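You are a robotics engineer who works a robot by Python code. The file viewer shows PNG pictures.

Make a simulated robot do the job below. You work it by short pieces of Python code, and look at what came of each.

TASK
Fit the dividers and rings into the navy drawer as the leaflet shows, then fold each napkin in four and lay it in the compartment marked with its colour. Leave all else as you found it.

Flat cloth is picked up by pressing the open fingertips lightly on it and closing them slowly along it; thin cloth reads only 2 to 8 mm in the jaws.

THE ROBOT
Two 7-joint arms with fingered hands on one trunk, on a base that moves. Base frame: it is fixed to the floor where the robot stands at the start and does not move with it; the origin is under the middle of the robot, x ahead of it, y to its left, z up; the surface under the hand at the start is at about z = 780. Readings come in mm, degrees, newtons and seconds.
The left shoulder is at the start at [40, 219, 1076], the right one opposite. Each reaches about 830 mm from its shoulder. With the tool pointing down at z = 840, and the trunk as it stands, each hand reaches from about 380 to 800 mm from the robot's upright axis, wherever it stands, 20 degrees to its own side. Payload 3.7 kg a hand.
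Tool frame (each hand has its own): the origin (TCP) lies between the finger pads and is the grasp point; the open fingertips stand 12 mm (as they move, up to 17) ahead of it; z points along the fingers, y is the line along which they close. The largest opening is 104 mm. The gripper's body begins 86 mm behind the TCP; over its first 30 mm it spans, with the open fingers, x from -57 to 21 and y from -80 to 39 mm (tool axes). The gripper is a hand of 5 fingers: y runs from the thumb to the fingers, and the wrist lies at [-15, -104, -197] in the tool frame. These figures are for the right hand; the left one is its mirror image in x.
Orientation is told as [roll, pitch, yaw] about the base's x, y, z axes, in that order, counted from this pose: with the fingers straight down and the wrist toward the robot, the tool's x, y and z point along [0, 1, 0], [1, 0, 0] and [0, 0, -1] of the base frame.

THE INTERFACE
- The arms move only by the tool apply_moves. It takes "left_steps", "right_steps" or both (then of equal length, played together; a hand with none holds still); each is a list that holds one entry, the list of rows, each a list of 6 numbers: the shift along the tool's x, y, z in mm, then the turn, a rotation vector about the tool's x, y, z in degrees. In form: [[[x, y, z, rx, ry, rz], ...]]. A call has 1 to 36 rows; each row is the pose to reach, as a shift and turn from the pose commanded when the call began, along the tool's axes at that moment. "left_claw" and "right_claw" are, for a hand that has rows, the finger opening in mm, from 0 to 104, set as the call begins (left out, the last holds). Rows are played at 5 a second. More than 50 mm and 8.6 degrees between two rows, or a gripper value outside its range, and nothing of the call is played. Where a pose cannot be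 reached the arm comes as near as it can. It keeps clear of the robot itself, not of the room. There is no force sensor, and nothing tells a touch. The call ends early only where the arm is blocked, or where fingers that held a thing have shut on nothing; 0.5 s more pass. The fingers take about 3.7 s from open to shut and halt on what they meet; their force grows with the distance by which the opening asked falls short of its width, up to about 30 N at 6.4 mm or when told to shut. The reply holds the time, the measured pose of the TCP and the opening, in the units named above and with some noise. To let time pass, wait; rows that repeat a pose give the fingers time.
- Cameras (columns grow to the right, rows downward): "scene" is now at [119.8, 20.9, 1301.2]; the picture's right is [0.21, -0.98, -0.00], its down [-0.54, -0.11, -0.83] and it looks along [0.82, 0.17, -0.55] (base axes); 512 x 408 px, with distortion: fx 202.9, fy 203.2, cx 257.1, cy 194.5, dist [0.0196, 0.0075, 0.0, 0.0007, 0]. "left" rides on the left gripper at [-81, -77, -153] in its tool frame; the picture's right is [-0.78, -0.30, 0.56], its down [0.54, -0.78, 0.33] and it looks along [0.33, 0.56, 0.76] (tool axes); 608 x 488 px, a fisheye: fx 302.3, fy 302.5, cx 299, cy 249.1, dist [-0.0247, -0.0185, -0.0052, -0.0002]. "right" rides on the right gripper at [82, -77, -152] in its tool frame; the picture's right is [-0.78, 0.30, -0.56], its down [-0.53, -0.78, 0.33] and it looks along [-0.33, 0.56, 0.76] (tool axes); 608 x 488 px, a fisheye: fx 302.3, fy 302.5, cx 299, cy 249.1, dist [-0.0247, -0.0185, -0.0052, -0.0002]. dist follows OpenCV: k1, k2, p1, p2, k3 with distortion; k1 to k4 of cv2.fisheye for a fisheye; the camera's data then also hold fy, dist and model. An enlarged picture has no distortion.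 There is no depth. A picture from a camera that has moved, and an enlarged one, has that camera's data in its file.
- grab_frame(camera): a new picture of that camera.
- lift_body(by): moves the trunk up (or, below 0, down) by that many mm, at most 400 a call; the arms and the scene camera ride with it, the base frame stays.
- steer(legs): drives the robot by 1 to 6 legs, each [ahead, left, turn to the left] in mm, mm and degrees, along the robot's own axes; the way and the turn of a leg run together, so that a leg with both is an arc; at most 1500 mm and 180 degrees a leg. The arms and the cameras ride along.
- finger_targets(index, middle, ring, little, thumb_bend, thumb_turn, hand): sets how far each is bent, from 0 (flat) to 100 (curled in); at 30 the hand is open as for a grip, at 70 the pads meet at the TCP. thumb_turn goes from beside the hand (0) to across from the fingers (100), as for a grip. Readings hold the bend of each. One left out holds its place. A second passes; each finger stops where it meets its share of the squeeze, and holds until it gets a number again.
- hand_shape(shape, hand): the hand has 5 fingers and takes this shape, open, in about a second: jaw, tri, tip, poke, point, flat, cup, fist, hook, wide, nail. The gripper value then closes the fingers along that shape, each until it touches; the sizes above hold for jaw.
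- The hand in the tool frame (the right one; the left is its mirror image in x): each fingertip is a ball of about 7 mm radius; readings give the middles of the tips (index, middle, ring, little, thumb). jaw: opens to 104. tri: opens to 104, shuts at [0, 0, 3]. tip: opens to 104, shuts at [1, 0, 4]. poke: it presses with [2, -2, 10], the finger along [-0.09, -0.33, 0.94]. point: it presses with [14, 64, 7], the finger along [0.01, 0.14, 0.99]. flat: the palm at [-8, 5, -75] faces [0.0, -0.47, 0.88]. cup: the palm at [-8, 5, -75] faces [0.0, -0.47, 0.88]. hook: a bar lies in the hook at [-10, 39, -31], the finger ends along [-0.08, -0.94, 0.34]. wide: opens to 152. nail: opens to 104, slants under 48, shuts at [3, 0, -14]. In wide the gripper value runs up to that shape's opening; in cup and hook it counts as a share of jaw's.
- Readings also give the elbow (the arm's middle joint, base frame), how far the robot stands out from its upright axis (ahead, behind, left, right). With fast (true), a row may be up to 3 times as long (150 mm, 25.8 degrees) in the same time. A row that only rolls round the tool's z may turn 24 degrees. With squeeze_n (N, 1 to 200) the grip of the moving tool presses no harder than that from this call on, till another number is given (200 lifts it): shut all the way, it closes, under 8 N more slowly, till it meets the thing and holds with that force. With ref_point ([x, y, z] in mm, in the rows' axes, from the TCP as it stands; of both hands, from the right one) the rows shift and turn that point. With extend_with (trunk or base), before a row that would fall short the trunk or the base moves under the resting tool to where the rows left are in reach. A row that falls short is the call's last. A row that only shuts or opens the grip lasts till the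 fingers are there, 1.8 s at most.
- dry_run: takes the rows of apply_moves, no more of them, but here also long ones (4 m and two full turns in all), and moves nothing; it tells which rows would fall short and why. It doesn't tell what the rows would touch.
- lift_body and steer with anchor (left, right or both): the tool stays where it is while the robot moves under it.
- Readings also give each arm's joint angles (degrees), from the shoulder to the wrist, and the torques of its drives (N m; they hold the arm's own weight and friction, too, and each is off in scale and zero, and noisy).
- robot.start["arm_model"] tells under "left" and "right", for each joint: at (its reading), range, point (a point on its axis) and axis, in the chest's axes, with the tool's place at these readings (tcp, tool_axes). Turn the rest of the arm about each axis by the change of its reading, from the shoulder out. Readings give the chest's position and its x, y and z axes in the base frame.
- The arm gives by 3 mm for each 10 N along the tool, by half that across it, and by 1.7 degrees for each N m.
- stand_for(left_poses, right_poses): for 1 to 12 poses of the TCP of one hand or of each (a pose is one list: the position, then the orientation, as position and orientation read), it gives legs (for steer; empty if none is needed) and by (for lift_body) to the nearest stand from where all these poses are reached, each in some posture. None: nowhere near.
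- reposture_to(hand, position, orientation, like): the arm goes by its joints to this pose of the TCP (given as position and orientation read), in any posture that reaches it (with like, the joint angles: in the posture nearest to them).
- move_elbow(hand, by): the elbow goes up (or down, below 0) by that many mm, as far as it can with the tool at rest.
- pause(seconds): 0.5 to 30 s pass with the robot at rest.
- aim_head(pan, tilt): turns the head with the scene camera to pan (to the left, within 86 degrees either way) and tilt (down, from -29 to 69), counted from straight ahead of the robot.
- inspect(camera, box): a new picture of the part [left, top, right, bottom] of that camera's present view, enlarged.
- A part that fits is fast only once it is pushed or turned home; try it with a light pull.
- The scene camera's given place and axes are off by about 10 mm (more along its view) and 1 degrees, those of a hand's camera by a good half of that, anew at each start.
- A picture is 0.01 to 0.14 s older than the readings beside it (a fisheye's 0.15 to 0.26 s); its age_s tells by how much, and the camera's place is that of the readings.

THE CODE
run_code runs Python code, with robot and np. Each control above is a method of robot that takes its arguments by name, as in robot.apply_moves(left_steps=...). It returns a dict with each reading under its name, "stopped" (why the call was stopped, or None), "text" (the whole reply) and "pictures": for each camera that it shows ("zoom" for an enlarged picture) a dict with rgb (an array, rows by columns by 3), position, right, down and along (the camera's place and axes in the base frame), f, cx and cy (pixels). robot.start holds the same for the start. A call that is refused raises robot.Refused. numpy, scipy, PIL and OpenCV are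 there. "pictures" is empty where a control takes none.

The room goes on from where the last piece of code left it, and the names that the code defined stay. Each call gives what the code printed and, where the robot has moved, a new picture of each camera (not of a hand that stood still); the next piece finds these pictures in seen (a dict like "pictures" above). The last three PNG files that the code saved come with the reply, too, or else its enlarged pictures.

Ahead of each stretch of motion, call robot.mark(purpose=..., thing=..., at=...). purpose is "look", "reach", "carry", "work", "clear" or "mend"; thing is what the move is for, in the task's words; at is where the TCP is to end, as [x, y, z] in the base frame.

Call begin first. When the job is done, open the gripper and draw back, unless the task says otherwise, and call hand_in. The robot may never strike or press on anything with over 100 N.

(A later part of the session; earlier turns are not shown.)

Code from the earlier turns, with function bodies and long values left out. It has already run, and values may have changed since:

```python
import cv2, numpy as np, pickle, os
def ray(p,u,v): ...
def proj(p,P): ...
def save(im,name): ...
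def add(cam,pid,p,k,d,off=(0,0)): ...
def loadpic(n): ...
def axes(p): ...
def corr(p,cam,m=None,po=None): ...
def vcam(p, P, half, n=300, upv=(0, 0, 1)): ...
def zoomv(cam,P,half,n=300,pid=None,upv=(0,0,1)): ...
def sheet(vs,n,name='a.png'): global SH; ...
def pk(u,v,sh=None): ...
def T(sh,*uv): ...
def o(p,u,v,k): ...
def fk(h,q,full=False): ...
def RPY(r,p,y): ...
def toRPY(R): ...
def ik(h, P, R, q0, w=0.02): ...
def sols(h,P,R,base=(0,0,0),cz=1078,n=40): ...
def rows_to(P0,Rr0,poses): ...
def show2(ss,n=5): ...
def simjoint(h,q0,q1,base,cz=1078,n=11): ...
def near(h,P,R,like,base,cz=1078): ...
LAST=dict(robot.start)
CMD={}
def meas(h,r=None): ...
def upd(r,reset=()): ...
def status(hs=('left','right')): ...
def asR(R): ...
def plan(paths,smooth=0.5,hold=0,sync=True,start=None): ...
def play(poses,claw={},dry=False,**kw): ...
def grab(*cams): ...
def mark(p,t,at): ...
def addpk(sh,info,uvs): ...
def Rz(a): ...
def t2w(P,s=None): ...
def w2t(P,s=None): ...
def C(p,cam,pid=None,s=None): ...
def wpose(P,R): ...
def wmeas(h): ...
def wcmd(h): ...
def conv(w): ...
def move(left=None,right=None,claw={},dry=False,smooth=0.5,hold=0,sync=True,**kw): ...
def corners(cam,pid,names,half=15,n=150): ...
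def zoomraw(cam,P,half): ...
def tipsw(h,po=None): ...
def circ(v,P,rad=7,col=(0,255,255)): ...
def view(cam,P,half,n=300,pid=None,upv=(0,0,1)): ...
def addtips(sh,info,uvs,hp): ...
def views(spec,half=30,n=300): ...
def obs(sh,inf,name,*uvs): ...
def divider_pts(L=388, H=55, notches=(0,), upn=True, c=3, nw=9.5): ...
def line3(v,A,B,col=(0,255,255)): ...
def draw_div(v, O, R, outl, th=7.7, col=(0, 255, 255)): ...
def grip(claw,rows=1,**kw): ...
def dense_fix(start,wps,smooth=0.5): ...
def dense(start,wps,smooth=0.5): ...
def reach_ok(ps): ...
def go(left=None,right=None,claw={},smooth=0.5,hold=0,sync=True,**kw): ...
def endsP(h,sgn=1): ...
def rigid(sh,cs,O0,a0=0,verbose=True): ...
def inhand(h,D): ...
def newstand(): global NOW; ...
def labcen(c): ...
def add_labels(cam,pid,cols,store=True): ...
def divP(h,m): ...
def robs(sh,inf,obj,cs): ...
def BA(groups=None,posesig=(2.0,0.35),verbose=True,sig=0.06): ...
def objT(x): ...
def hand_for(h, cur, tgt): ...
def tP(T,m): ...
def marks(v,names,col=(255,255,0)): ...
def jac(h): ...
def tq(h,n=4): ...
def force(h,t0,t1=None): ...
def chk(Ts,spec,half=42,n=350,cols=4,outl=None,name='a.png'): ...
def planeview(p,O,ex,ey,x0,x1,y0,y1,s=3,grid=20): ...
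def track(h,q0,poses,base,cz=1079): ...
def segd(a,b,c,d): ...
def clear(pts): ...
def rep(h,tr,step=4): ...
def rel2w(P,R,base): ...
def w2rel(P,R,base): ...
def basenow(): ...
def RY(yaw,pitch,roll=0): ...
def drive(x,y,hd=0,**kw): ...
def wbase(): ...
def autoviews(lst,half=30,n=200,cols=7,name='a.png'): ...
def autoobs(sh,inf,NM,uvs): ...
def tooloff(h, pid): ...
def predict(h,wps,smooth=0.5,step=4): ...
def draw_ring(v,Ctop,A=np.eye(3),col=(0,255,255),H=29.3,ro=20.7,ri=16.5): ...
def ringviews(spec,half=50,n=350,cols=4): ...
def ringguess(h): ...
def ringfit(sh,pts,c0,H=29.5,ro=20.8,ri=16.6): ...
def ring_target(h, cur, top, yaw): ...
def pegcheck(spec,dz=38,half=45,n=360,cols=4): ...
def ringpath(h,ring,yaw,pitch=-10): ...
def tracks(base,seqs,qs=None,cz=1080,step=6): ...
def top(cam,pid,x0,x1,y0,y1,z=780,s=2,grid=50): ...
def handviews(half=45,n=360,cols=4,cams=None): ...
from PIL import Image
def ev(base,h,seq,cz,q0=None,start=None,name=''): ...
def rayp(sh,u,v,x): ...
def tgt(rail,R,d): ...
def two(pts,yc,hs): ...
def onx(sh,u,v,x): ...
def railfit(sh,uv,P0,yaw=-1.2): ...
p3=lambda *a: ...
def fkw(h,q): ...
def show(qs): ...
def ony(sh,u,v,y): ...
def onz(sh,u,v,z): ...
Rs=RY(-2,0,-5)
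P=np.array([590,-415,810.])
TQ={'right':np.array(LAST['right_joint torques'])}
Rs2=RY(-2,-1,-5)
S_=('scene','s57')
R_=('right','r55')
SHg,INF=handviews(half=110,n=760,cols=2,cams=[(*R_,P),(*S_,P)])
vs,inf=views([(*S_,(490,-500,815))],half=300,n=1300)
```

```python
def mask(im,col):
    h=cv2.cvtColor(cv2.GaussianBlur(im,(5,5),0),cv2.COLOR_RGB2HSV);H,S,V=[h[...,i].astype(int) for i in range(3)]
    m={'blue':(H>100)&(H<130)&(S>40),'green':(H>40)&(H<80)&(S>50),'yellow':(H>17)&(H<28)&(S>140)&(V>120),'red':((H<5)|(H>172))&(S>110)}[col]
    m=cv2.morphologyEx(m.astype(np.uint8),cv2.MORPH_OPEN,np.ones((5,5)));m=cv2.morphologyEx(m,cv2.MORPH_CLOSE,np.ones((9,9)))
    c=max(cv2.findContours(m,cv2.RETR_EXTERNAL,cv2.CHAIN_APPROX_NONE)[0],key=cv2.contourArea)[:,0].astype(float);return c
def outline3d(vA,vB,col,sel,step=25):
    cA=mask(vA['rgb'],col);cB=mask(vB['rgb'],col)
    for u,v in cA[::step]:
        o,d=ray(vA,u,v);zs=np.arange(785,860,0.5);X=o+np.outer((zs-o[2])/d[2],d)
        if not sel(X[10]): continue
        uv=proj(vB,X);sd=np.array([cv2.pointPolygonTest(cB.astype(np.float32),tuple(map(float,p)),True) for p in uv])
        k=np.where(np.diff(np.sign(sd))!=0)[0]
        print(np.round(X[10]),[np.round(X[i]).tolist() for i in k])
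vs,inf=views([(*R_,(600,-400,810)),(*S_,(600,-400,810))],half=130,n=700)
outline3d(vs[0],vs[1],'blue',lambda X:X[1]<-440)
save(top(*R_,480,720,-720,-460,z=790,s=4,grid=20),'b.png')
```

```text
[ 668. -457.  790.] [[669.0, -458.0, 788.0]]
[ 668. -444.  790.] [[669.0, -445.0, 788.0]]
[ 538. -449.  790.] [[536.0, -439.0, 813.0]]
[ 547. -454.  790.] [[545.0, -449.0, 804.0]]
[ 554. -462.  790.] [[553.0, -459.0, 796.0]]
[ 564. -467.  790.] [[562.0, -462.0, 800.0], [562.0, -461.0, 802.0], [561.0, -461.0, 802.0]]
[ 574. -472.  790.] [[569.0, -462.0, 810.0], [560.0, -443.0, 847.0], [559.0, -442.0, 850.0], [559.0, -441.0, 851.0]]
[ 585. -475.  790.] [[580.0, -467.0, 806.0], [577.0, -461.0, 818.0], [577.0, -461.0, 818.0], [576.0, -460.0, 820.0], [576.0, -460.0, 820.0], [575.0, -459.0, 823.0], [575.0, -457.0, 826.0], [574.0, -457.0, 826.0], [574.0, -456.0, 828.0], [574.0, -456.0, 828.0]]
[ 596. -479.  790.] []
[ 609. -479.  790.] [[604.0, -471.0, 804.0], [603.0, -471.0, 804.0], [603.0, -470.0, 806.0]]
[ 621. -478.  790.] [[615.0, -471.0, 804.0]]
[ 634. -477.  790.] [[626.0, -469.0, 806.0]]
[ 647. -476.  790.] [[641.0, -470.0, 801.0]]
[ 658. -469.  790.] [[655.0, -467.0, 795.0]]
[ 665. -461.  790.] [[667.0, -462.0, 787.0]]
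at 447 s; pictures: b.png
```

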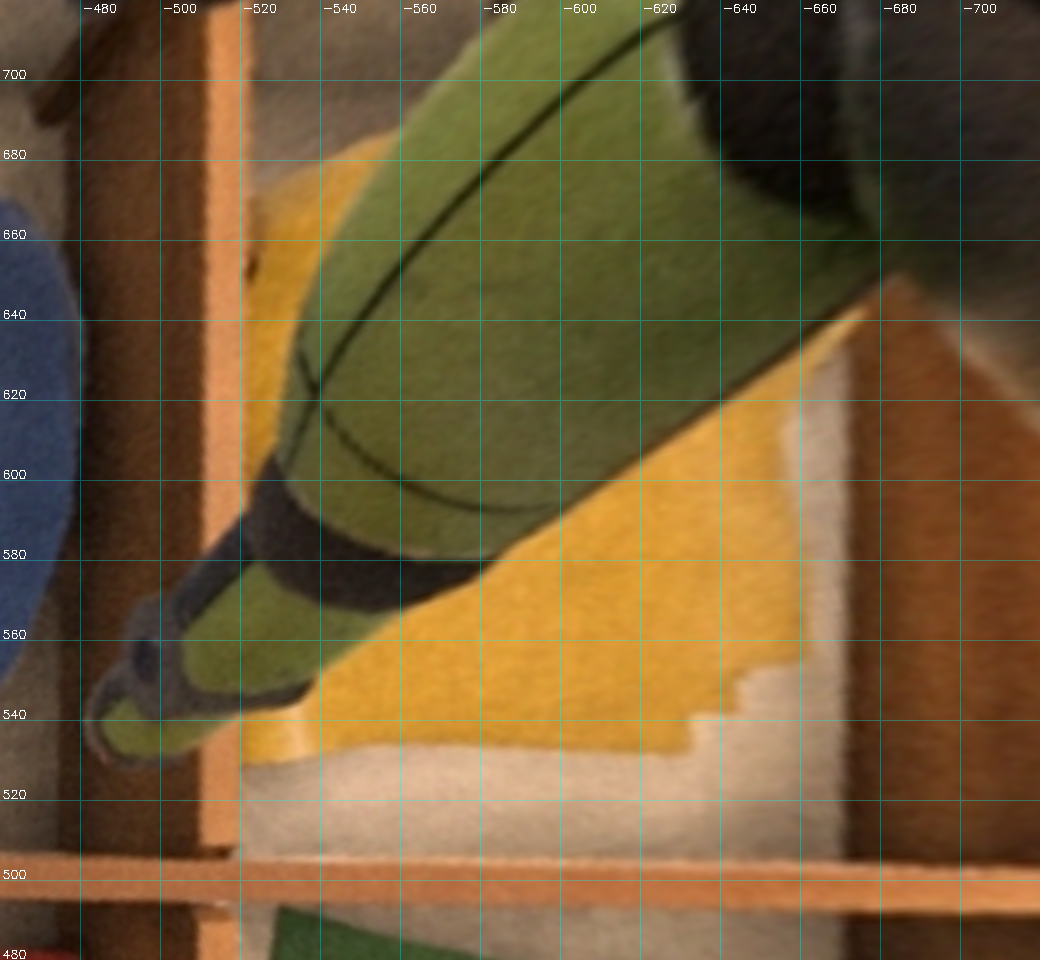

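```python
Ry2=RY(0,-20,-6)
th=np.array(LAST['right_fingertips'][4]);print(th,LAST['right_opening'])
def tcp_for(tip,R,th=th): return np.array(tip,float)-R@th
a0=(538,-622)
w=[(tcp_for((540,-560,880),Ry2),Ry2,25,6),(tcp_for((*a0,850),Ry2),Ry2,18),(tcp_for((*a0,815),Ry2),Ry2,10)]
w2=[(tcp_for((*a0,794),Ry2),Ry2,5),(tcp_for((543,-640,794),Ry2),Ry2,3),(tcp_for((543,-640,860),Ry2),Ry2,10)]
q,_=ev(basenow(),'right',conv(w+w2),LAST['chest position'][2],start=CMD['right'],name='stroke')
predict('right',w+w2,step=8)
mark('mend','yellow napkin',tcp_for((543,-640,794),Ry2))
go(right=w)
status();print(tipsw('right'))
S_=('scene','s58');R_=('right','r56')
P=np.array([560,-630,800.])
SHg,INF=handviews(half=70,n=760,cols=2,cams=[(*R_,P),(*S_,P)])
save(top(*R_,490,650,-700,-540,z=789.5,s=5,grid=10),'b.png')
```

```text
[  0.2 -57.9   1.8] 95.9
stroke    r err   0.0 margin   42(j4) clear  708 q [ 84  86 -92  86  70 -26  17] el [ 139 -638 1073]
right min clear 708 max err 0.0
   q [ 89.  68. -87. 100.  60. -65.  44.] elbow [ 234. -601. 1076.] clear 708
   q [ 81.  87. -91.  92.  60. -28.  29.] elbow [ 137. -638. 1072.] clear 708
   q [ 75.  84. -94.  87.  50. -18.  39.] elbow [ 148. -635. 1063.] clear 708
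   q [ 78.  84. -95.  84.  63. -18.  25.] elbow [ 149. -635. 1066.] clear 708
   q [ 84.  86. -92.  86.  70. -26.  17.] elbow [ 139. -638. 1073.] clear 708
t 449.9 base [15.5, -114.4, 4.8] chest [14.7, -112.6, 1079.7]
left [453.0, 190.6, 920.3] [-6.7, -30.2, -10.0] open 25.9 q [72.4, 88.6, -82.3, 131.9, 30.3, -27.1, 65.0] elbow [36.1, 427.0, 1072.0] cmd [454.19 189.96 920.  ]
right [590.0, -622.1, 836.3] [-5.9, -20.1, 0.1] open 95.9 q [73.7, 85.4, -89.6, 88.7, 54.7, -20.9, 33.5] elbow [141.9, -637.0, 1064.9] cmd [ 590.57 -622.12  836.5 ]
[[ 646.71 -612.94  852.21]
 [ 647.49 -630.29  853.96]
 [ 564.86 -640.77  887.47]
 [ 561.87 -650.96  895.41]
 [ 536.47 -623.11  814.23]]
at 450 s; pictures: scene, right, a.png, b.png
```

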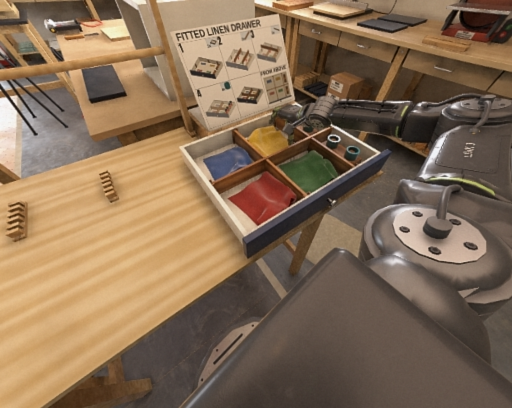

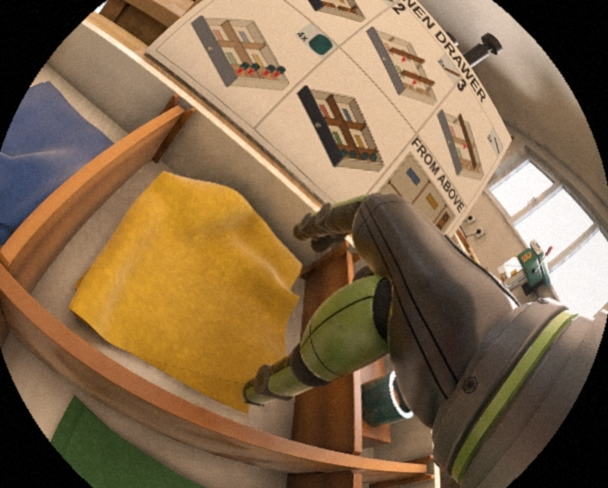

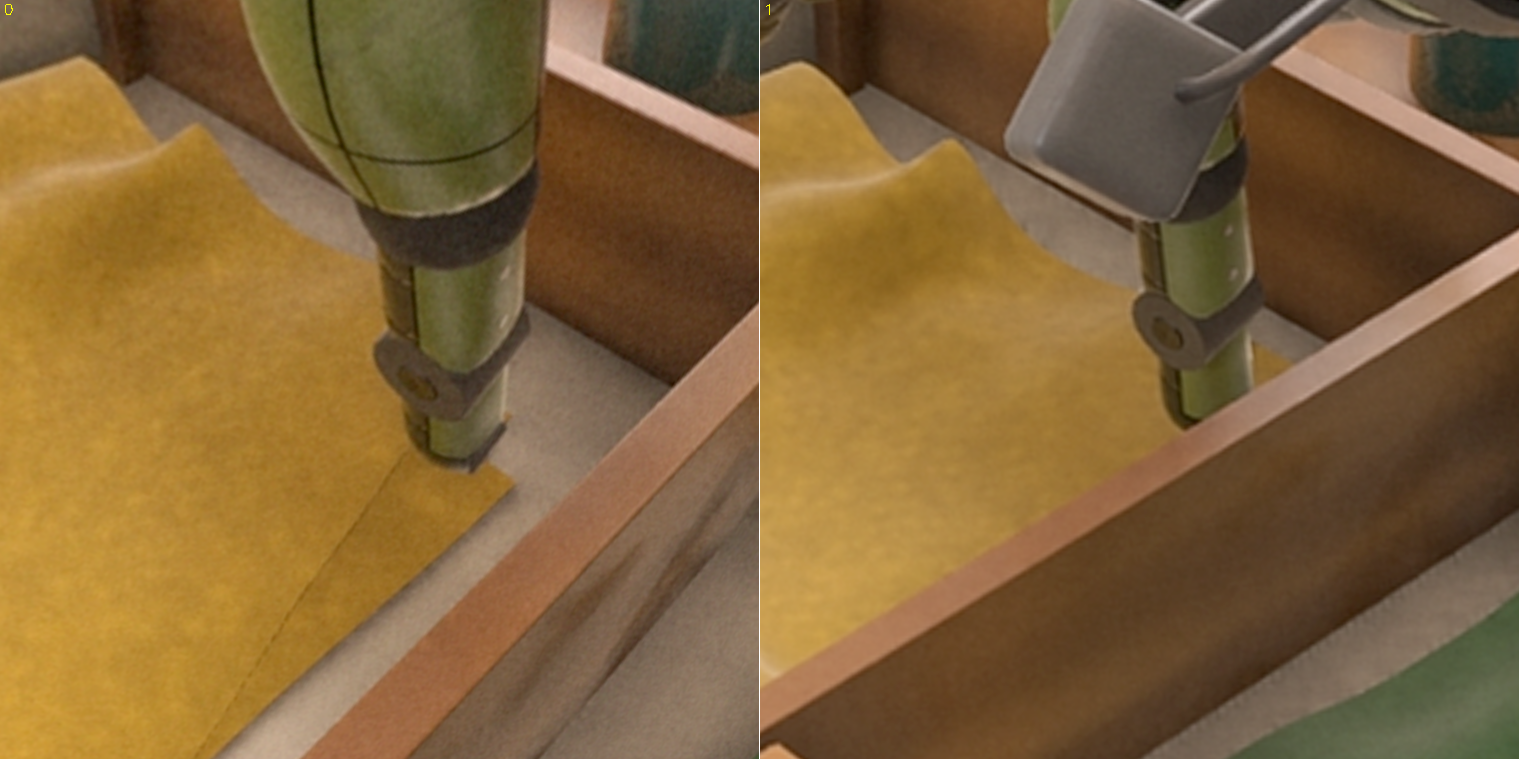

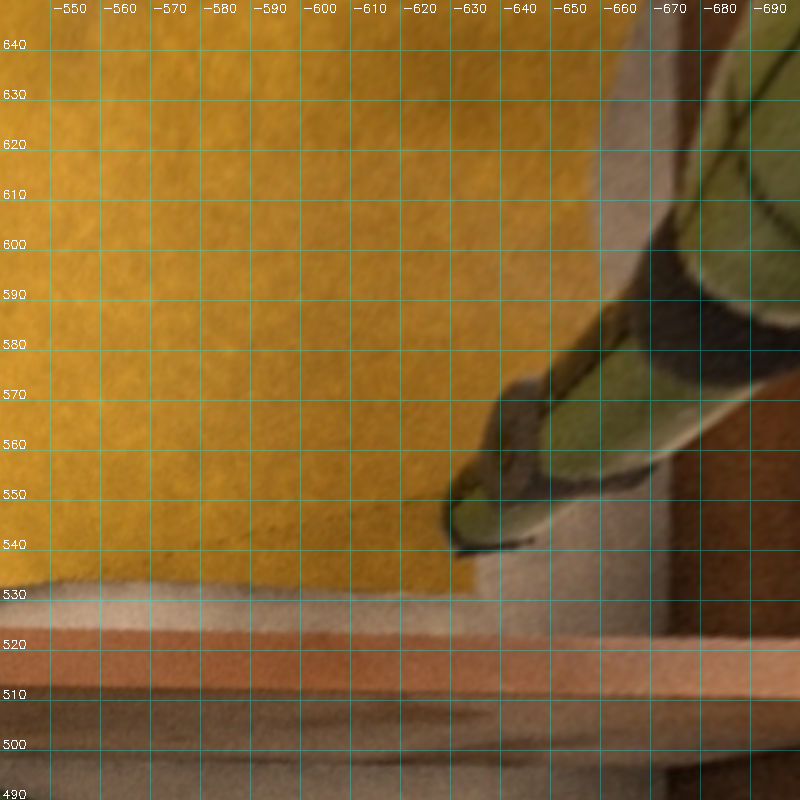

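```python
Ry2=RY(0,-17,-6)
go(right=[(tcp_for((539,-622,804),Ry2),Ry2,6),(tcp_for((539,-622,804),Ry2),Ry2,-1)])
TQ={'right':np.array(LAST['right_joint torques'])}
go(right=[(tcp_for((539,-622,793.5),Ry2),Ry2,4)])
f=force('right',TQ['right']);print(np.round(f,1),tipsw('right')[4],LAST['right_joint angles'])
if f[2]<12:
    go(right=[(tcp_for((545,-640,793.5),Ry2),Ry2,3)])
    print(np.round(force('right',TQ['right']),1),tipsw('right')[4])
mark('clear','yellow napkin',tcp_for((540,-625,890),Ry2))
go(right=[(tcp_for((545,-640,825),Ry2),Ry2,8),(tcp_for((540,-625,890),RY(0,-10,-4)),RY(0,-10,-4),20)])
status()
S_=('scene','s59');R_=('right','r57')
P=np.array([590,-590,800.])
SHg,INF=handviews(half=110,n=760,cols=2,cams=[(*R_,P),(*S_,P)])
save(top(*R_,490,720,-700,-470,z=790,s=4,grid=20),'b.png')
```

```text
[1.4 0.  2.6] [ 536.38 -621.89  796.91] [72.7, 82.9, -90.2, 85.6, 59.0, -21.8, 29.5]
[-0.5  1.1  3.6] [ 547.52 -637.78  797.97]
t 457.8 base [15.5, -114.4, 4.8] chest [14.6, -112.8, 1082.6]
left [453.0, 190.5, 920.1] [-6.7, -30.2, -10.0] open 25.9 q [72.0, 88.6, -82.6, 131.8, 29.0, -26.9, 66.0] elbow [36.0, 427.1, 1075.1] cmd [454.19 189.96 920.  ]
right [594.8, -624.9, 902.2] [-3.9, -10.0, 0.0] open 95.2 q [84.1, 81.7, -83.8, 81.9, 79.2, -43.9, 8.2] elbow [164.0, -632.0, 1076.0] cmd [ 595.49 -625.19  901.84]
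at 458 s; pictures: scene, right, a.png, b.png
```

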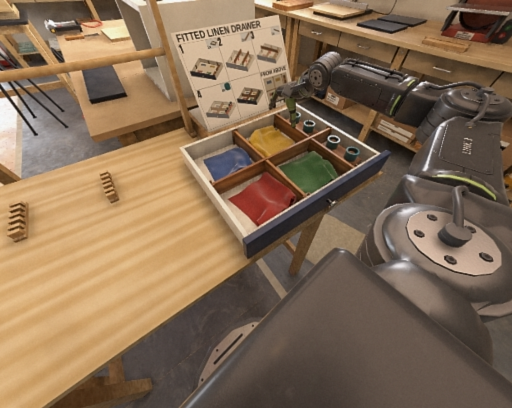

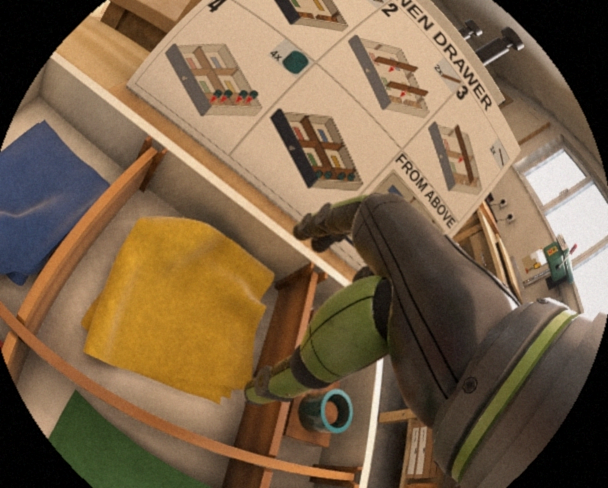

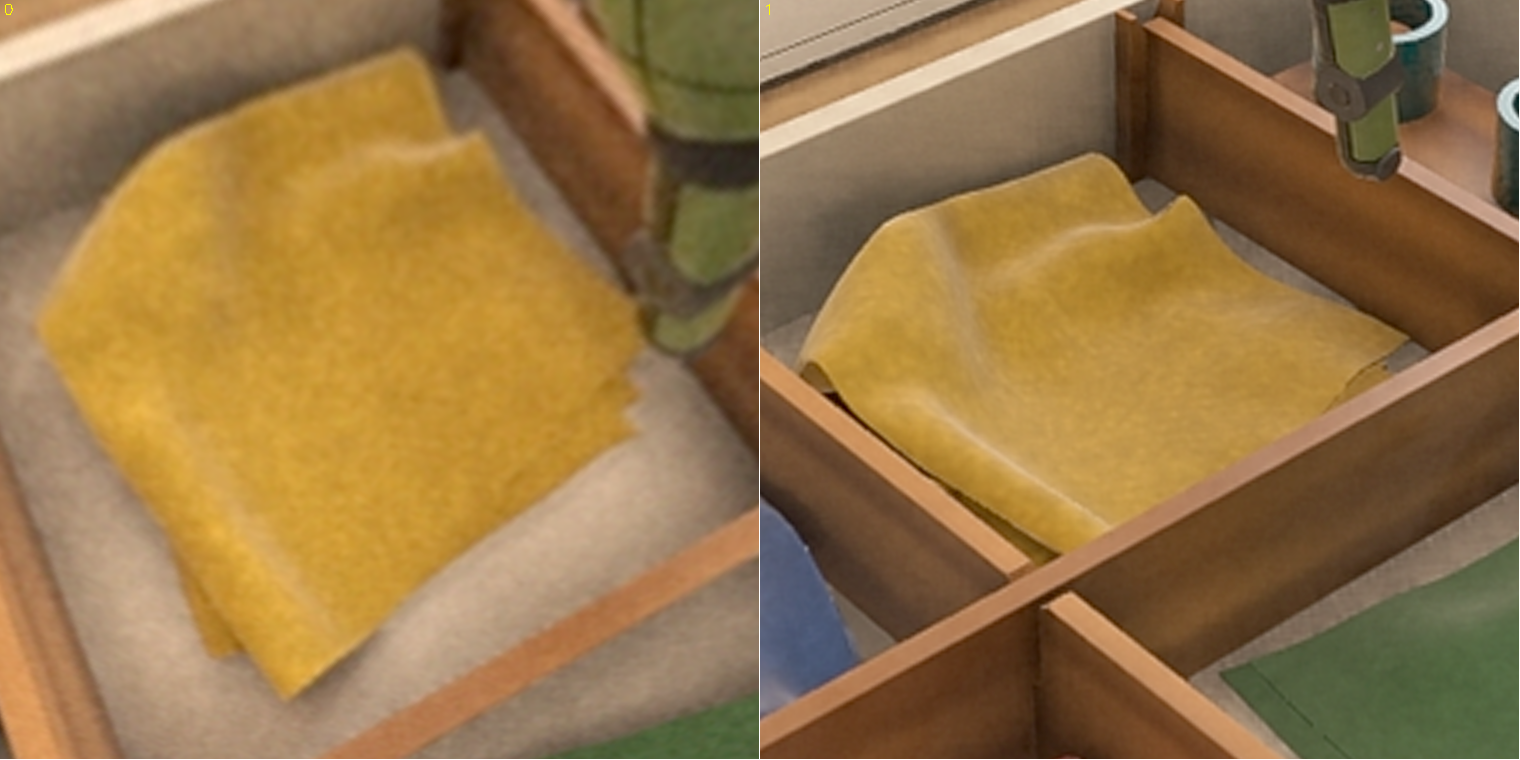

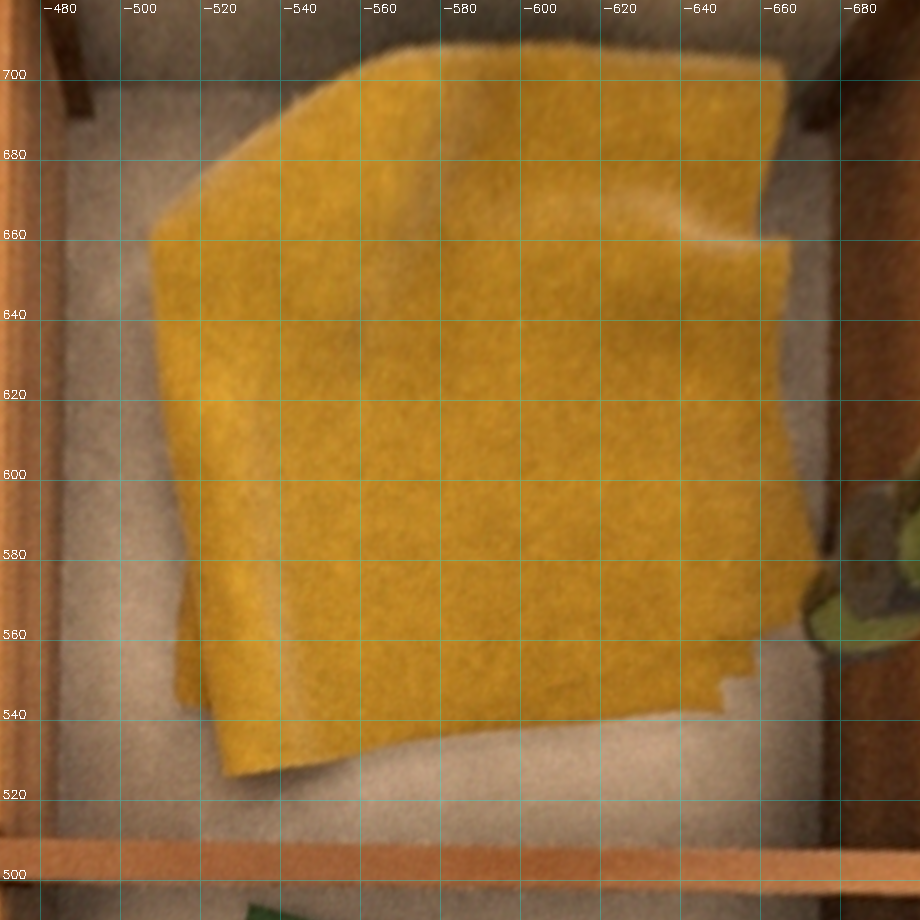

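```python
th=np.array(LAST['right_fingertips'][4]);Ry2=RY(0,-17,-3)
tf=lambda tip,R=Ry2: np.array(tip,float)-R@th
a0=(535.5,-542)
w=[(tf((*a0,865)),Ry2,20,6),(tf((*a0,818)),Ry2,11)]
ev(basenow(),'right',conv(w+[(tf((*a0,795)),Ry2,5),(tf((536,-527,795)),Ry2,3)]),LAST['chest position'][2],start=CMD['right'],name='stroke')
mark('mend','yellow napkin',tf((537,-527,795)))
go(right=w)
status();print(tipsw('right'))
S_=('scene','s60');R_=('right','r58')
P=np.array([545,-535,800.])
SHg,INF=handviews(half=60,n=700,cols=2,cams=[(*R_,P),(*S_,(570,-655,795))])
save(top(*R_,490,650,-640,-480,z=791,s=5,grid=10),'b.png')
```

```text
stroke    r err   0.0 margin   44(j4) clear  709 q [ 72  80 -89  99  38 -31  55] el [ 169 -629 1058]
t 460.4 base [15.5, -114.4, 4.8] chest [14.6, -112.7, 1082.6]
left [453.1, 190.7, 920.2] [-6.7, -30.2, -10.0] open 25.9 q [72.0, 88.6, -82.6, 131.8, 29.0, -26.9, 66.0] elbow [36.0, 427.1, 1075.1] cmd [454.19 189.96 920.  ]
right [588.5, -540.7, 837.1] [-2.8, -17.0, 0.0] open 95.2 q [72.7, 82.2, -86.7, 98.6, 45.6, -31.5, 47.2] elbow [158.9, -633.0, 1062.9] cmd [ 589.76 -541.5   837.11]
[[ 645.82 -531.43  850.45]
 [ 646.94 -548.83  851.26]
 [ 566.42 -562.39  888.58]
 [ 564.01 -573.02  896.13]
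 [ 534.24 -541.22  817.98]]
at 460 s; pictures: scene, right, a.png, b.png
```

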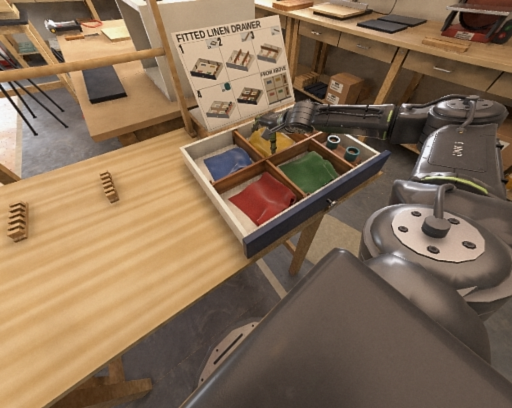

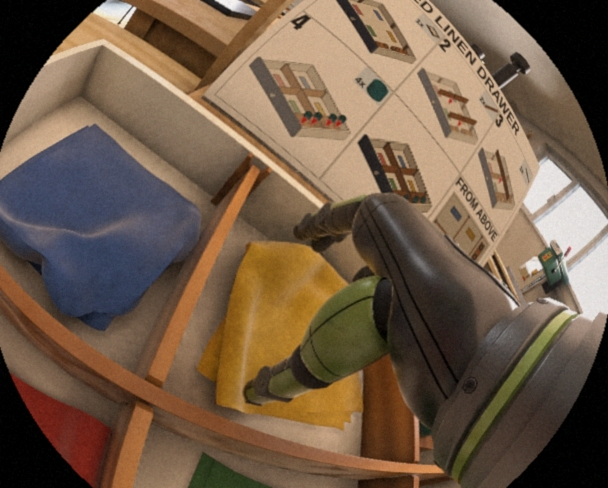

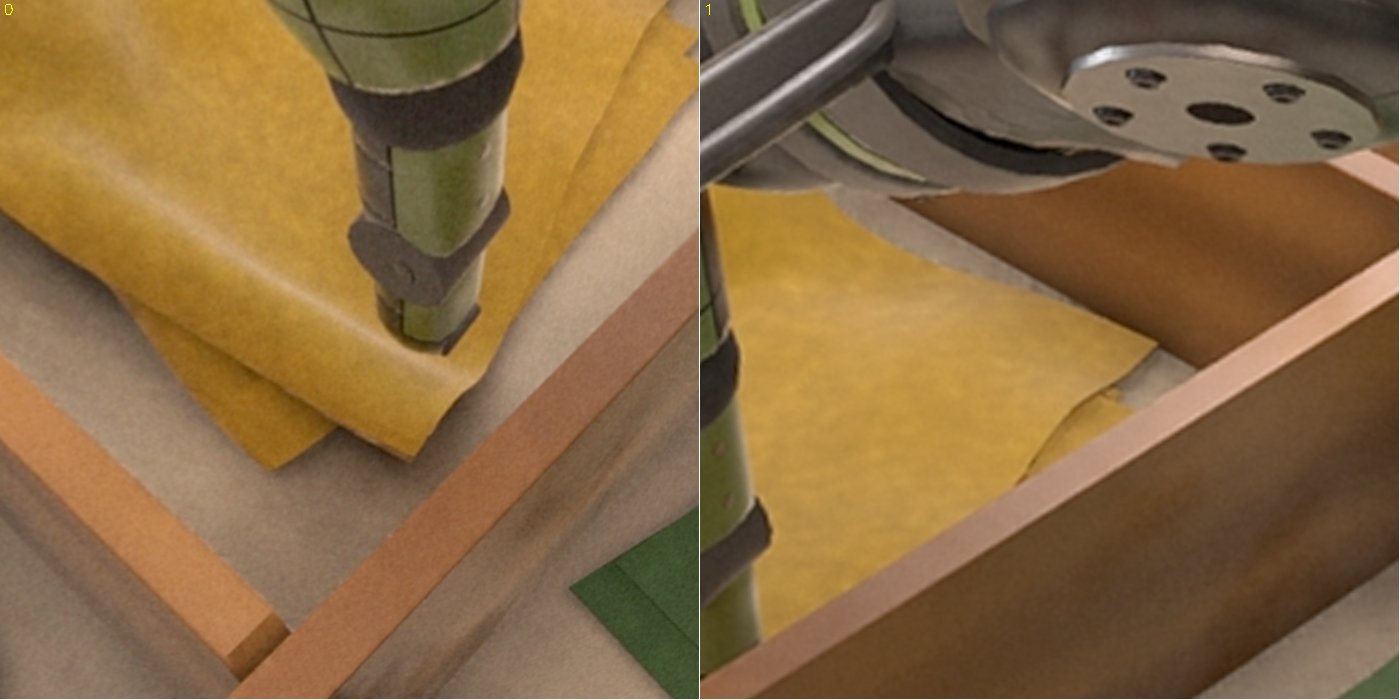

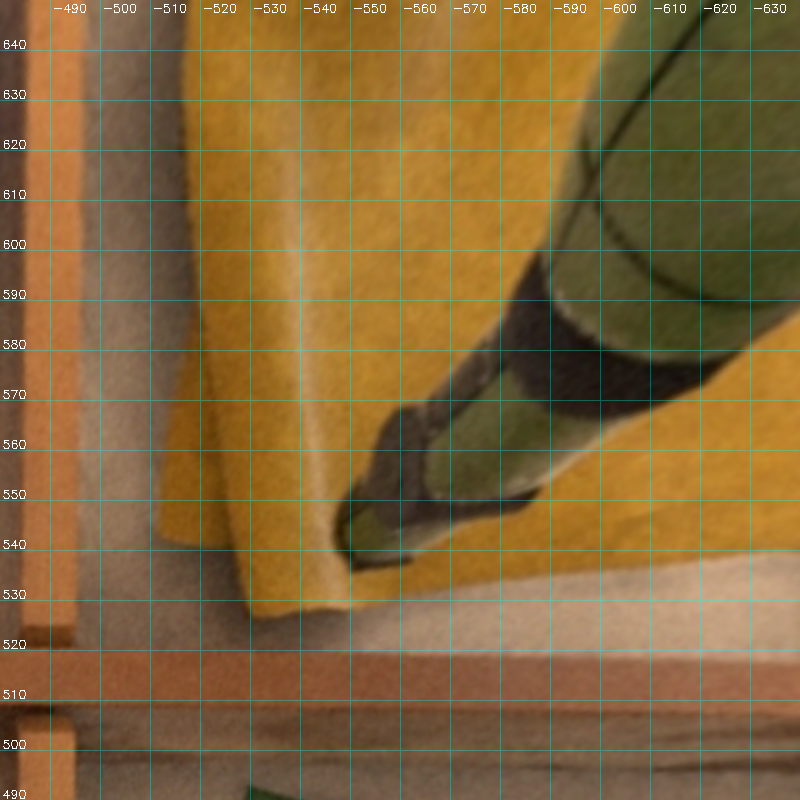

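```python
a0=(533.5,-535)
go(right=[(tf((*a0,812)),Ry2,5),(tf((*a0,805)),Ry2,5),(tf((*a0,805)),Ry2,-1)])
TQ={'right':np.array(LAST['right_joint torques'])}
go(right=[(tf((*a0,794.5)),Ry2,4)])
f=force('right',TQ['right']);print(np.round(f,1),tipsw('right')[4],LAST['right_joint angles'])
if f[2]<12:
    go(right=[(tf((534,-518,794.5)),Ry2,3)])
    print(np.round(force('right',TQ['right']),1),tipsw('right')[4])
Rn=RY(0,-8,-2)
mark('clear','yellow napkin',tf((525,-530,900),Rn))
go(right=[(tf((534,-518,828)),Ry2,8),(tf((532,-522,865)),Ry2,18),(tf((525,-530,900),Rn),Rn,20)])
status()
S_=('scene','s61');R_=('right','r59')
P=np.array([590,-590,800.])
SHg,INF=handviews(half=110,n=760,cols=2,cams=[(*R_,P),(*S_,P)])
save(top(*R_,490,720,-700,-470,z=790,s=4,grid=20),'b.png')
```

```text
[ 0.4 -0.1  1.7] [ 532.57 -534.12  796.58] [69.6, 81.0, -87.0, 98.5, 39.7, -30.2, 52.9]
[ 0.5 -0.7  1.5] [ 537.2  -516.52  797.13]
t 468.0 base [15.5, -114.4, 4.8] chest [14.7, -112.6, 1082.6]
left [453.1, 190.7, 920.2] [-6.7, -30.2, -10.0] open 25.9 q [72.0, 88.6, -82.6, 131.9, 29.0, -26.9, 66.0] elbow [36.0, 427.1, 1075.1] cmd [454.19 189.96 920.  ]
right [580.8, -528.7, 910.3] [-1.9, -8.1, -0.2] open 100.4 q [81.1, 80.2, -78.2, 97.9, 67.1, -52.9, 28.8] elbow [170.9, -629.0, 1074.0] cmd [ 581.57 -529.53  910.22]
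at 468 s; pictures: scene, right, a.png, b.png
```

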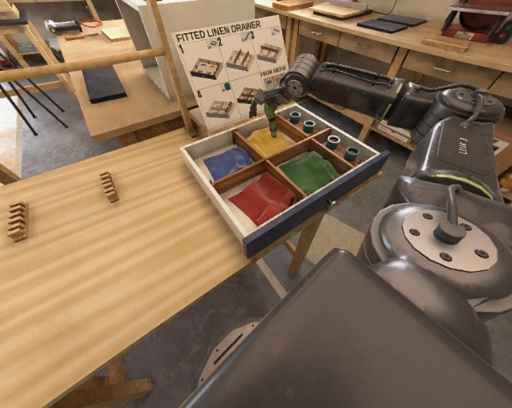

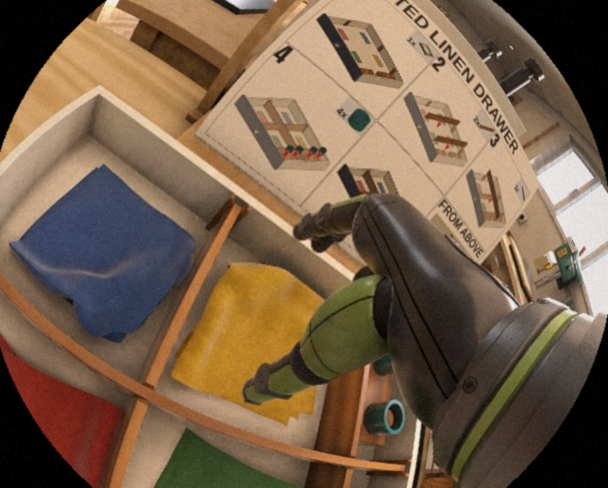

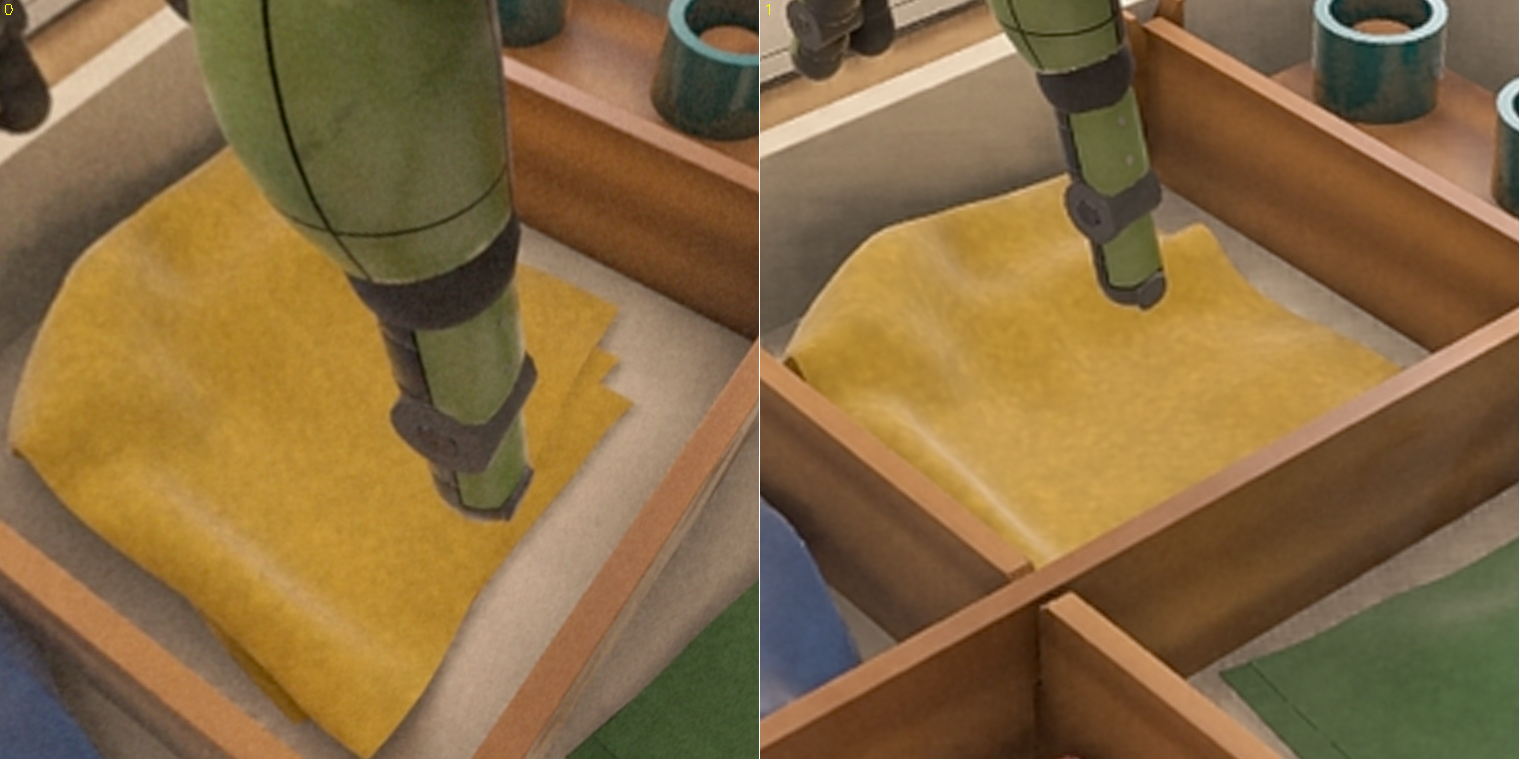

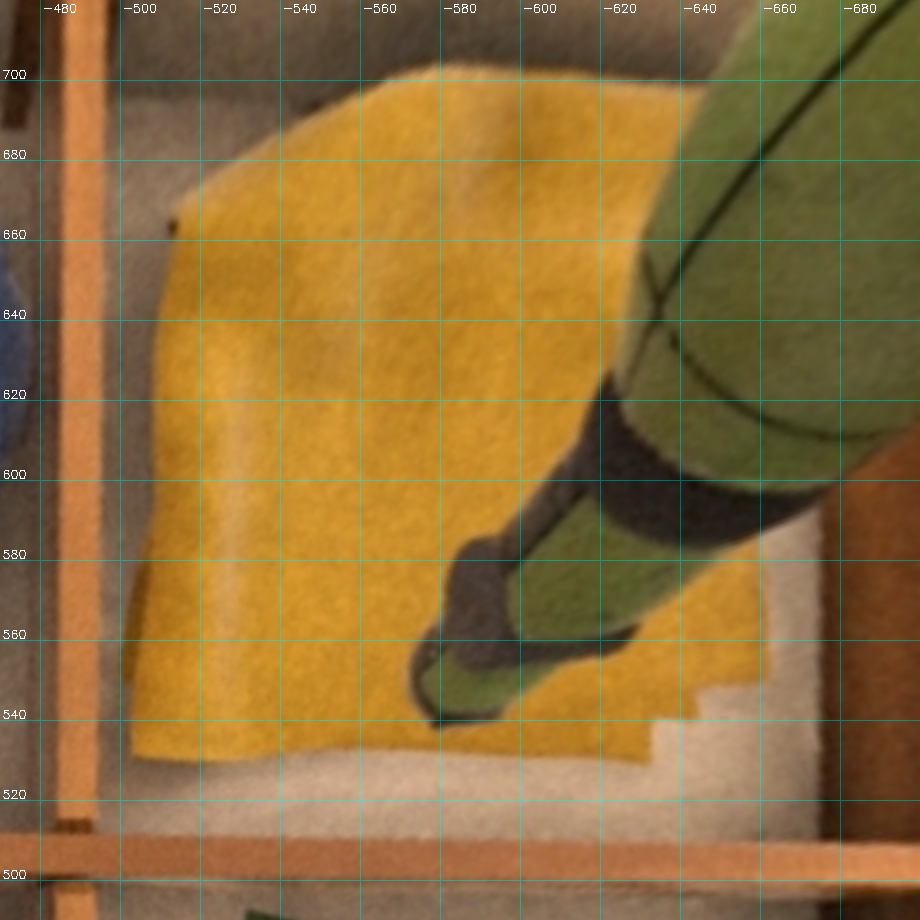

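```python
w=[((545,-490,985),RY(2,-12,0),25),((450,-340,1050),RY(10,-25,3),30)]
ev(basenow(),'right',conv(w),LAST['chest position'][2],start=CMD['right'],name='back')
wl=[((445,180,975),RY(-10,-30,-7),12)]
ev(basenow(),'left',conv(wl),LAST['chest position'][2],start=CMD['left'],name='back')
mark('clear','napkins',[450,-340,1050])
go(left=wl,right=w,claw={'left':90,'right':100})
status()
S_=('scene','s62');R_=('right','r60');L_=('left','l35')
grab('scene','left','right')
save(top(*R_,250,740,-830,-250,z=800,s=2,grid=50),'b.png')
r=robot.inspect(camera='right',box=[20,120,420,470]);im=Image.fromarray(r['pictures']['zoom']['rgb']);im.resize((im.size[0]*2,im.size[1]*2)).save('z2.png')
r=robot.inspect(camera='scene',box=[170,90,400,270]);im=Image.fromarray(r['pictures']['zoom']['rgb']);im.resize((im.size[0]*3,im.size[1]*3)).save('z1.png')
```

```text
back      r err   0.0 margin    3(j4) clear  709 q [ 94  86 -66 141  64 -67  57] el [ 140 -638 1092]
back      l err   0.0 margin    9(j4) clear  106 q [ 79  89 -77 135  48 -34  54] el [  32  427 1081]
t 470.9 base [15.5, -114.4, 4.8] chest [14.3, -112.5, 1082.6]
left [442.9, 180.6, 975.5] [-6.6, -30.2, -10.0] open 89.8 q [77.6, 89.7, -75.6, 135.5, 47.1, -34.4, 55.3] elbow [31.0, 427.0, 1081.0] cmd [444.18 179.96 975.  ]
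right [447.6, -339.0, 1050.6] [2.9, -25.1, 9.7] open 99.2 q [90.2, 85.5, -62.2, 142.0, 63.5, -67.6, 58.1] elbow [141.9, -637.1, 1090.2] cmd [ 448.92 -340.04 1050.  ]
at 471 s; pictures: scene, right, left, b.png, z2.png, z1.png
```

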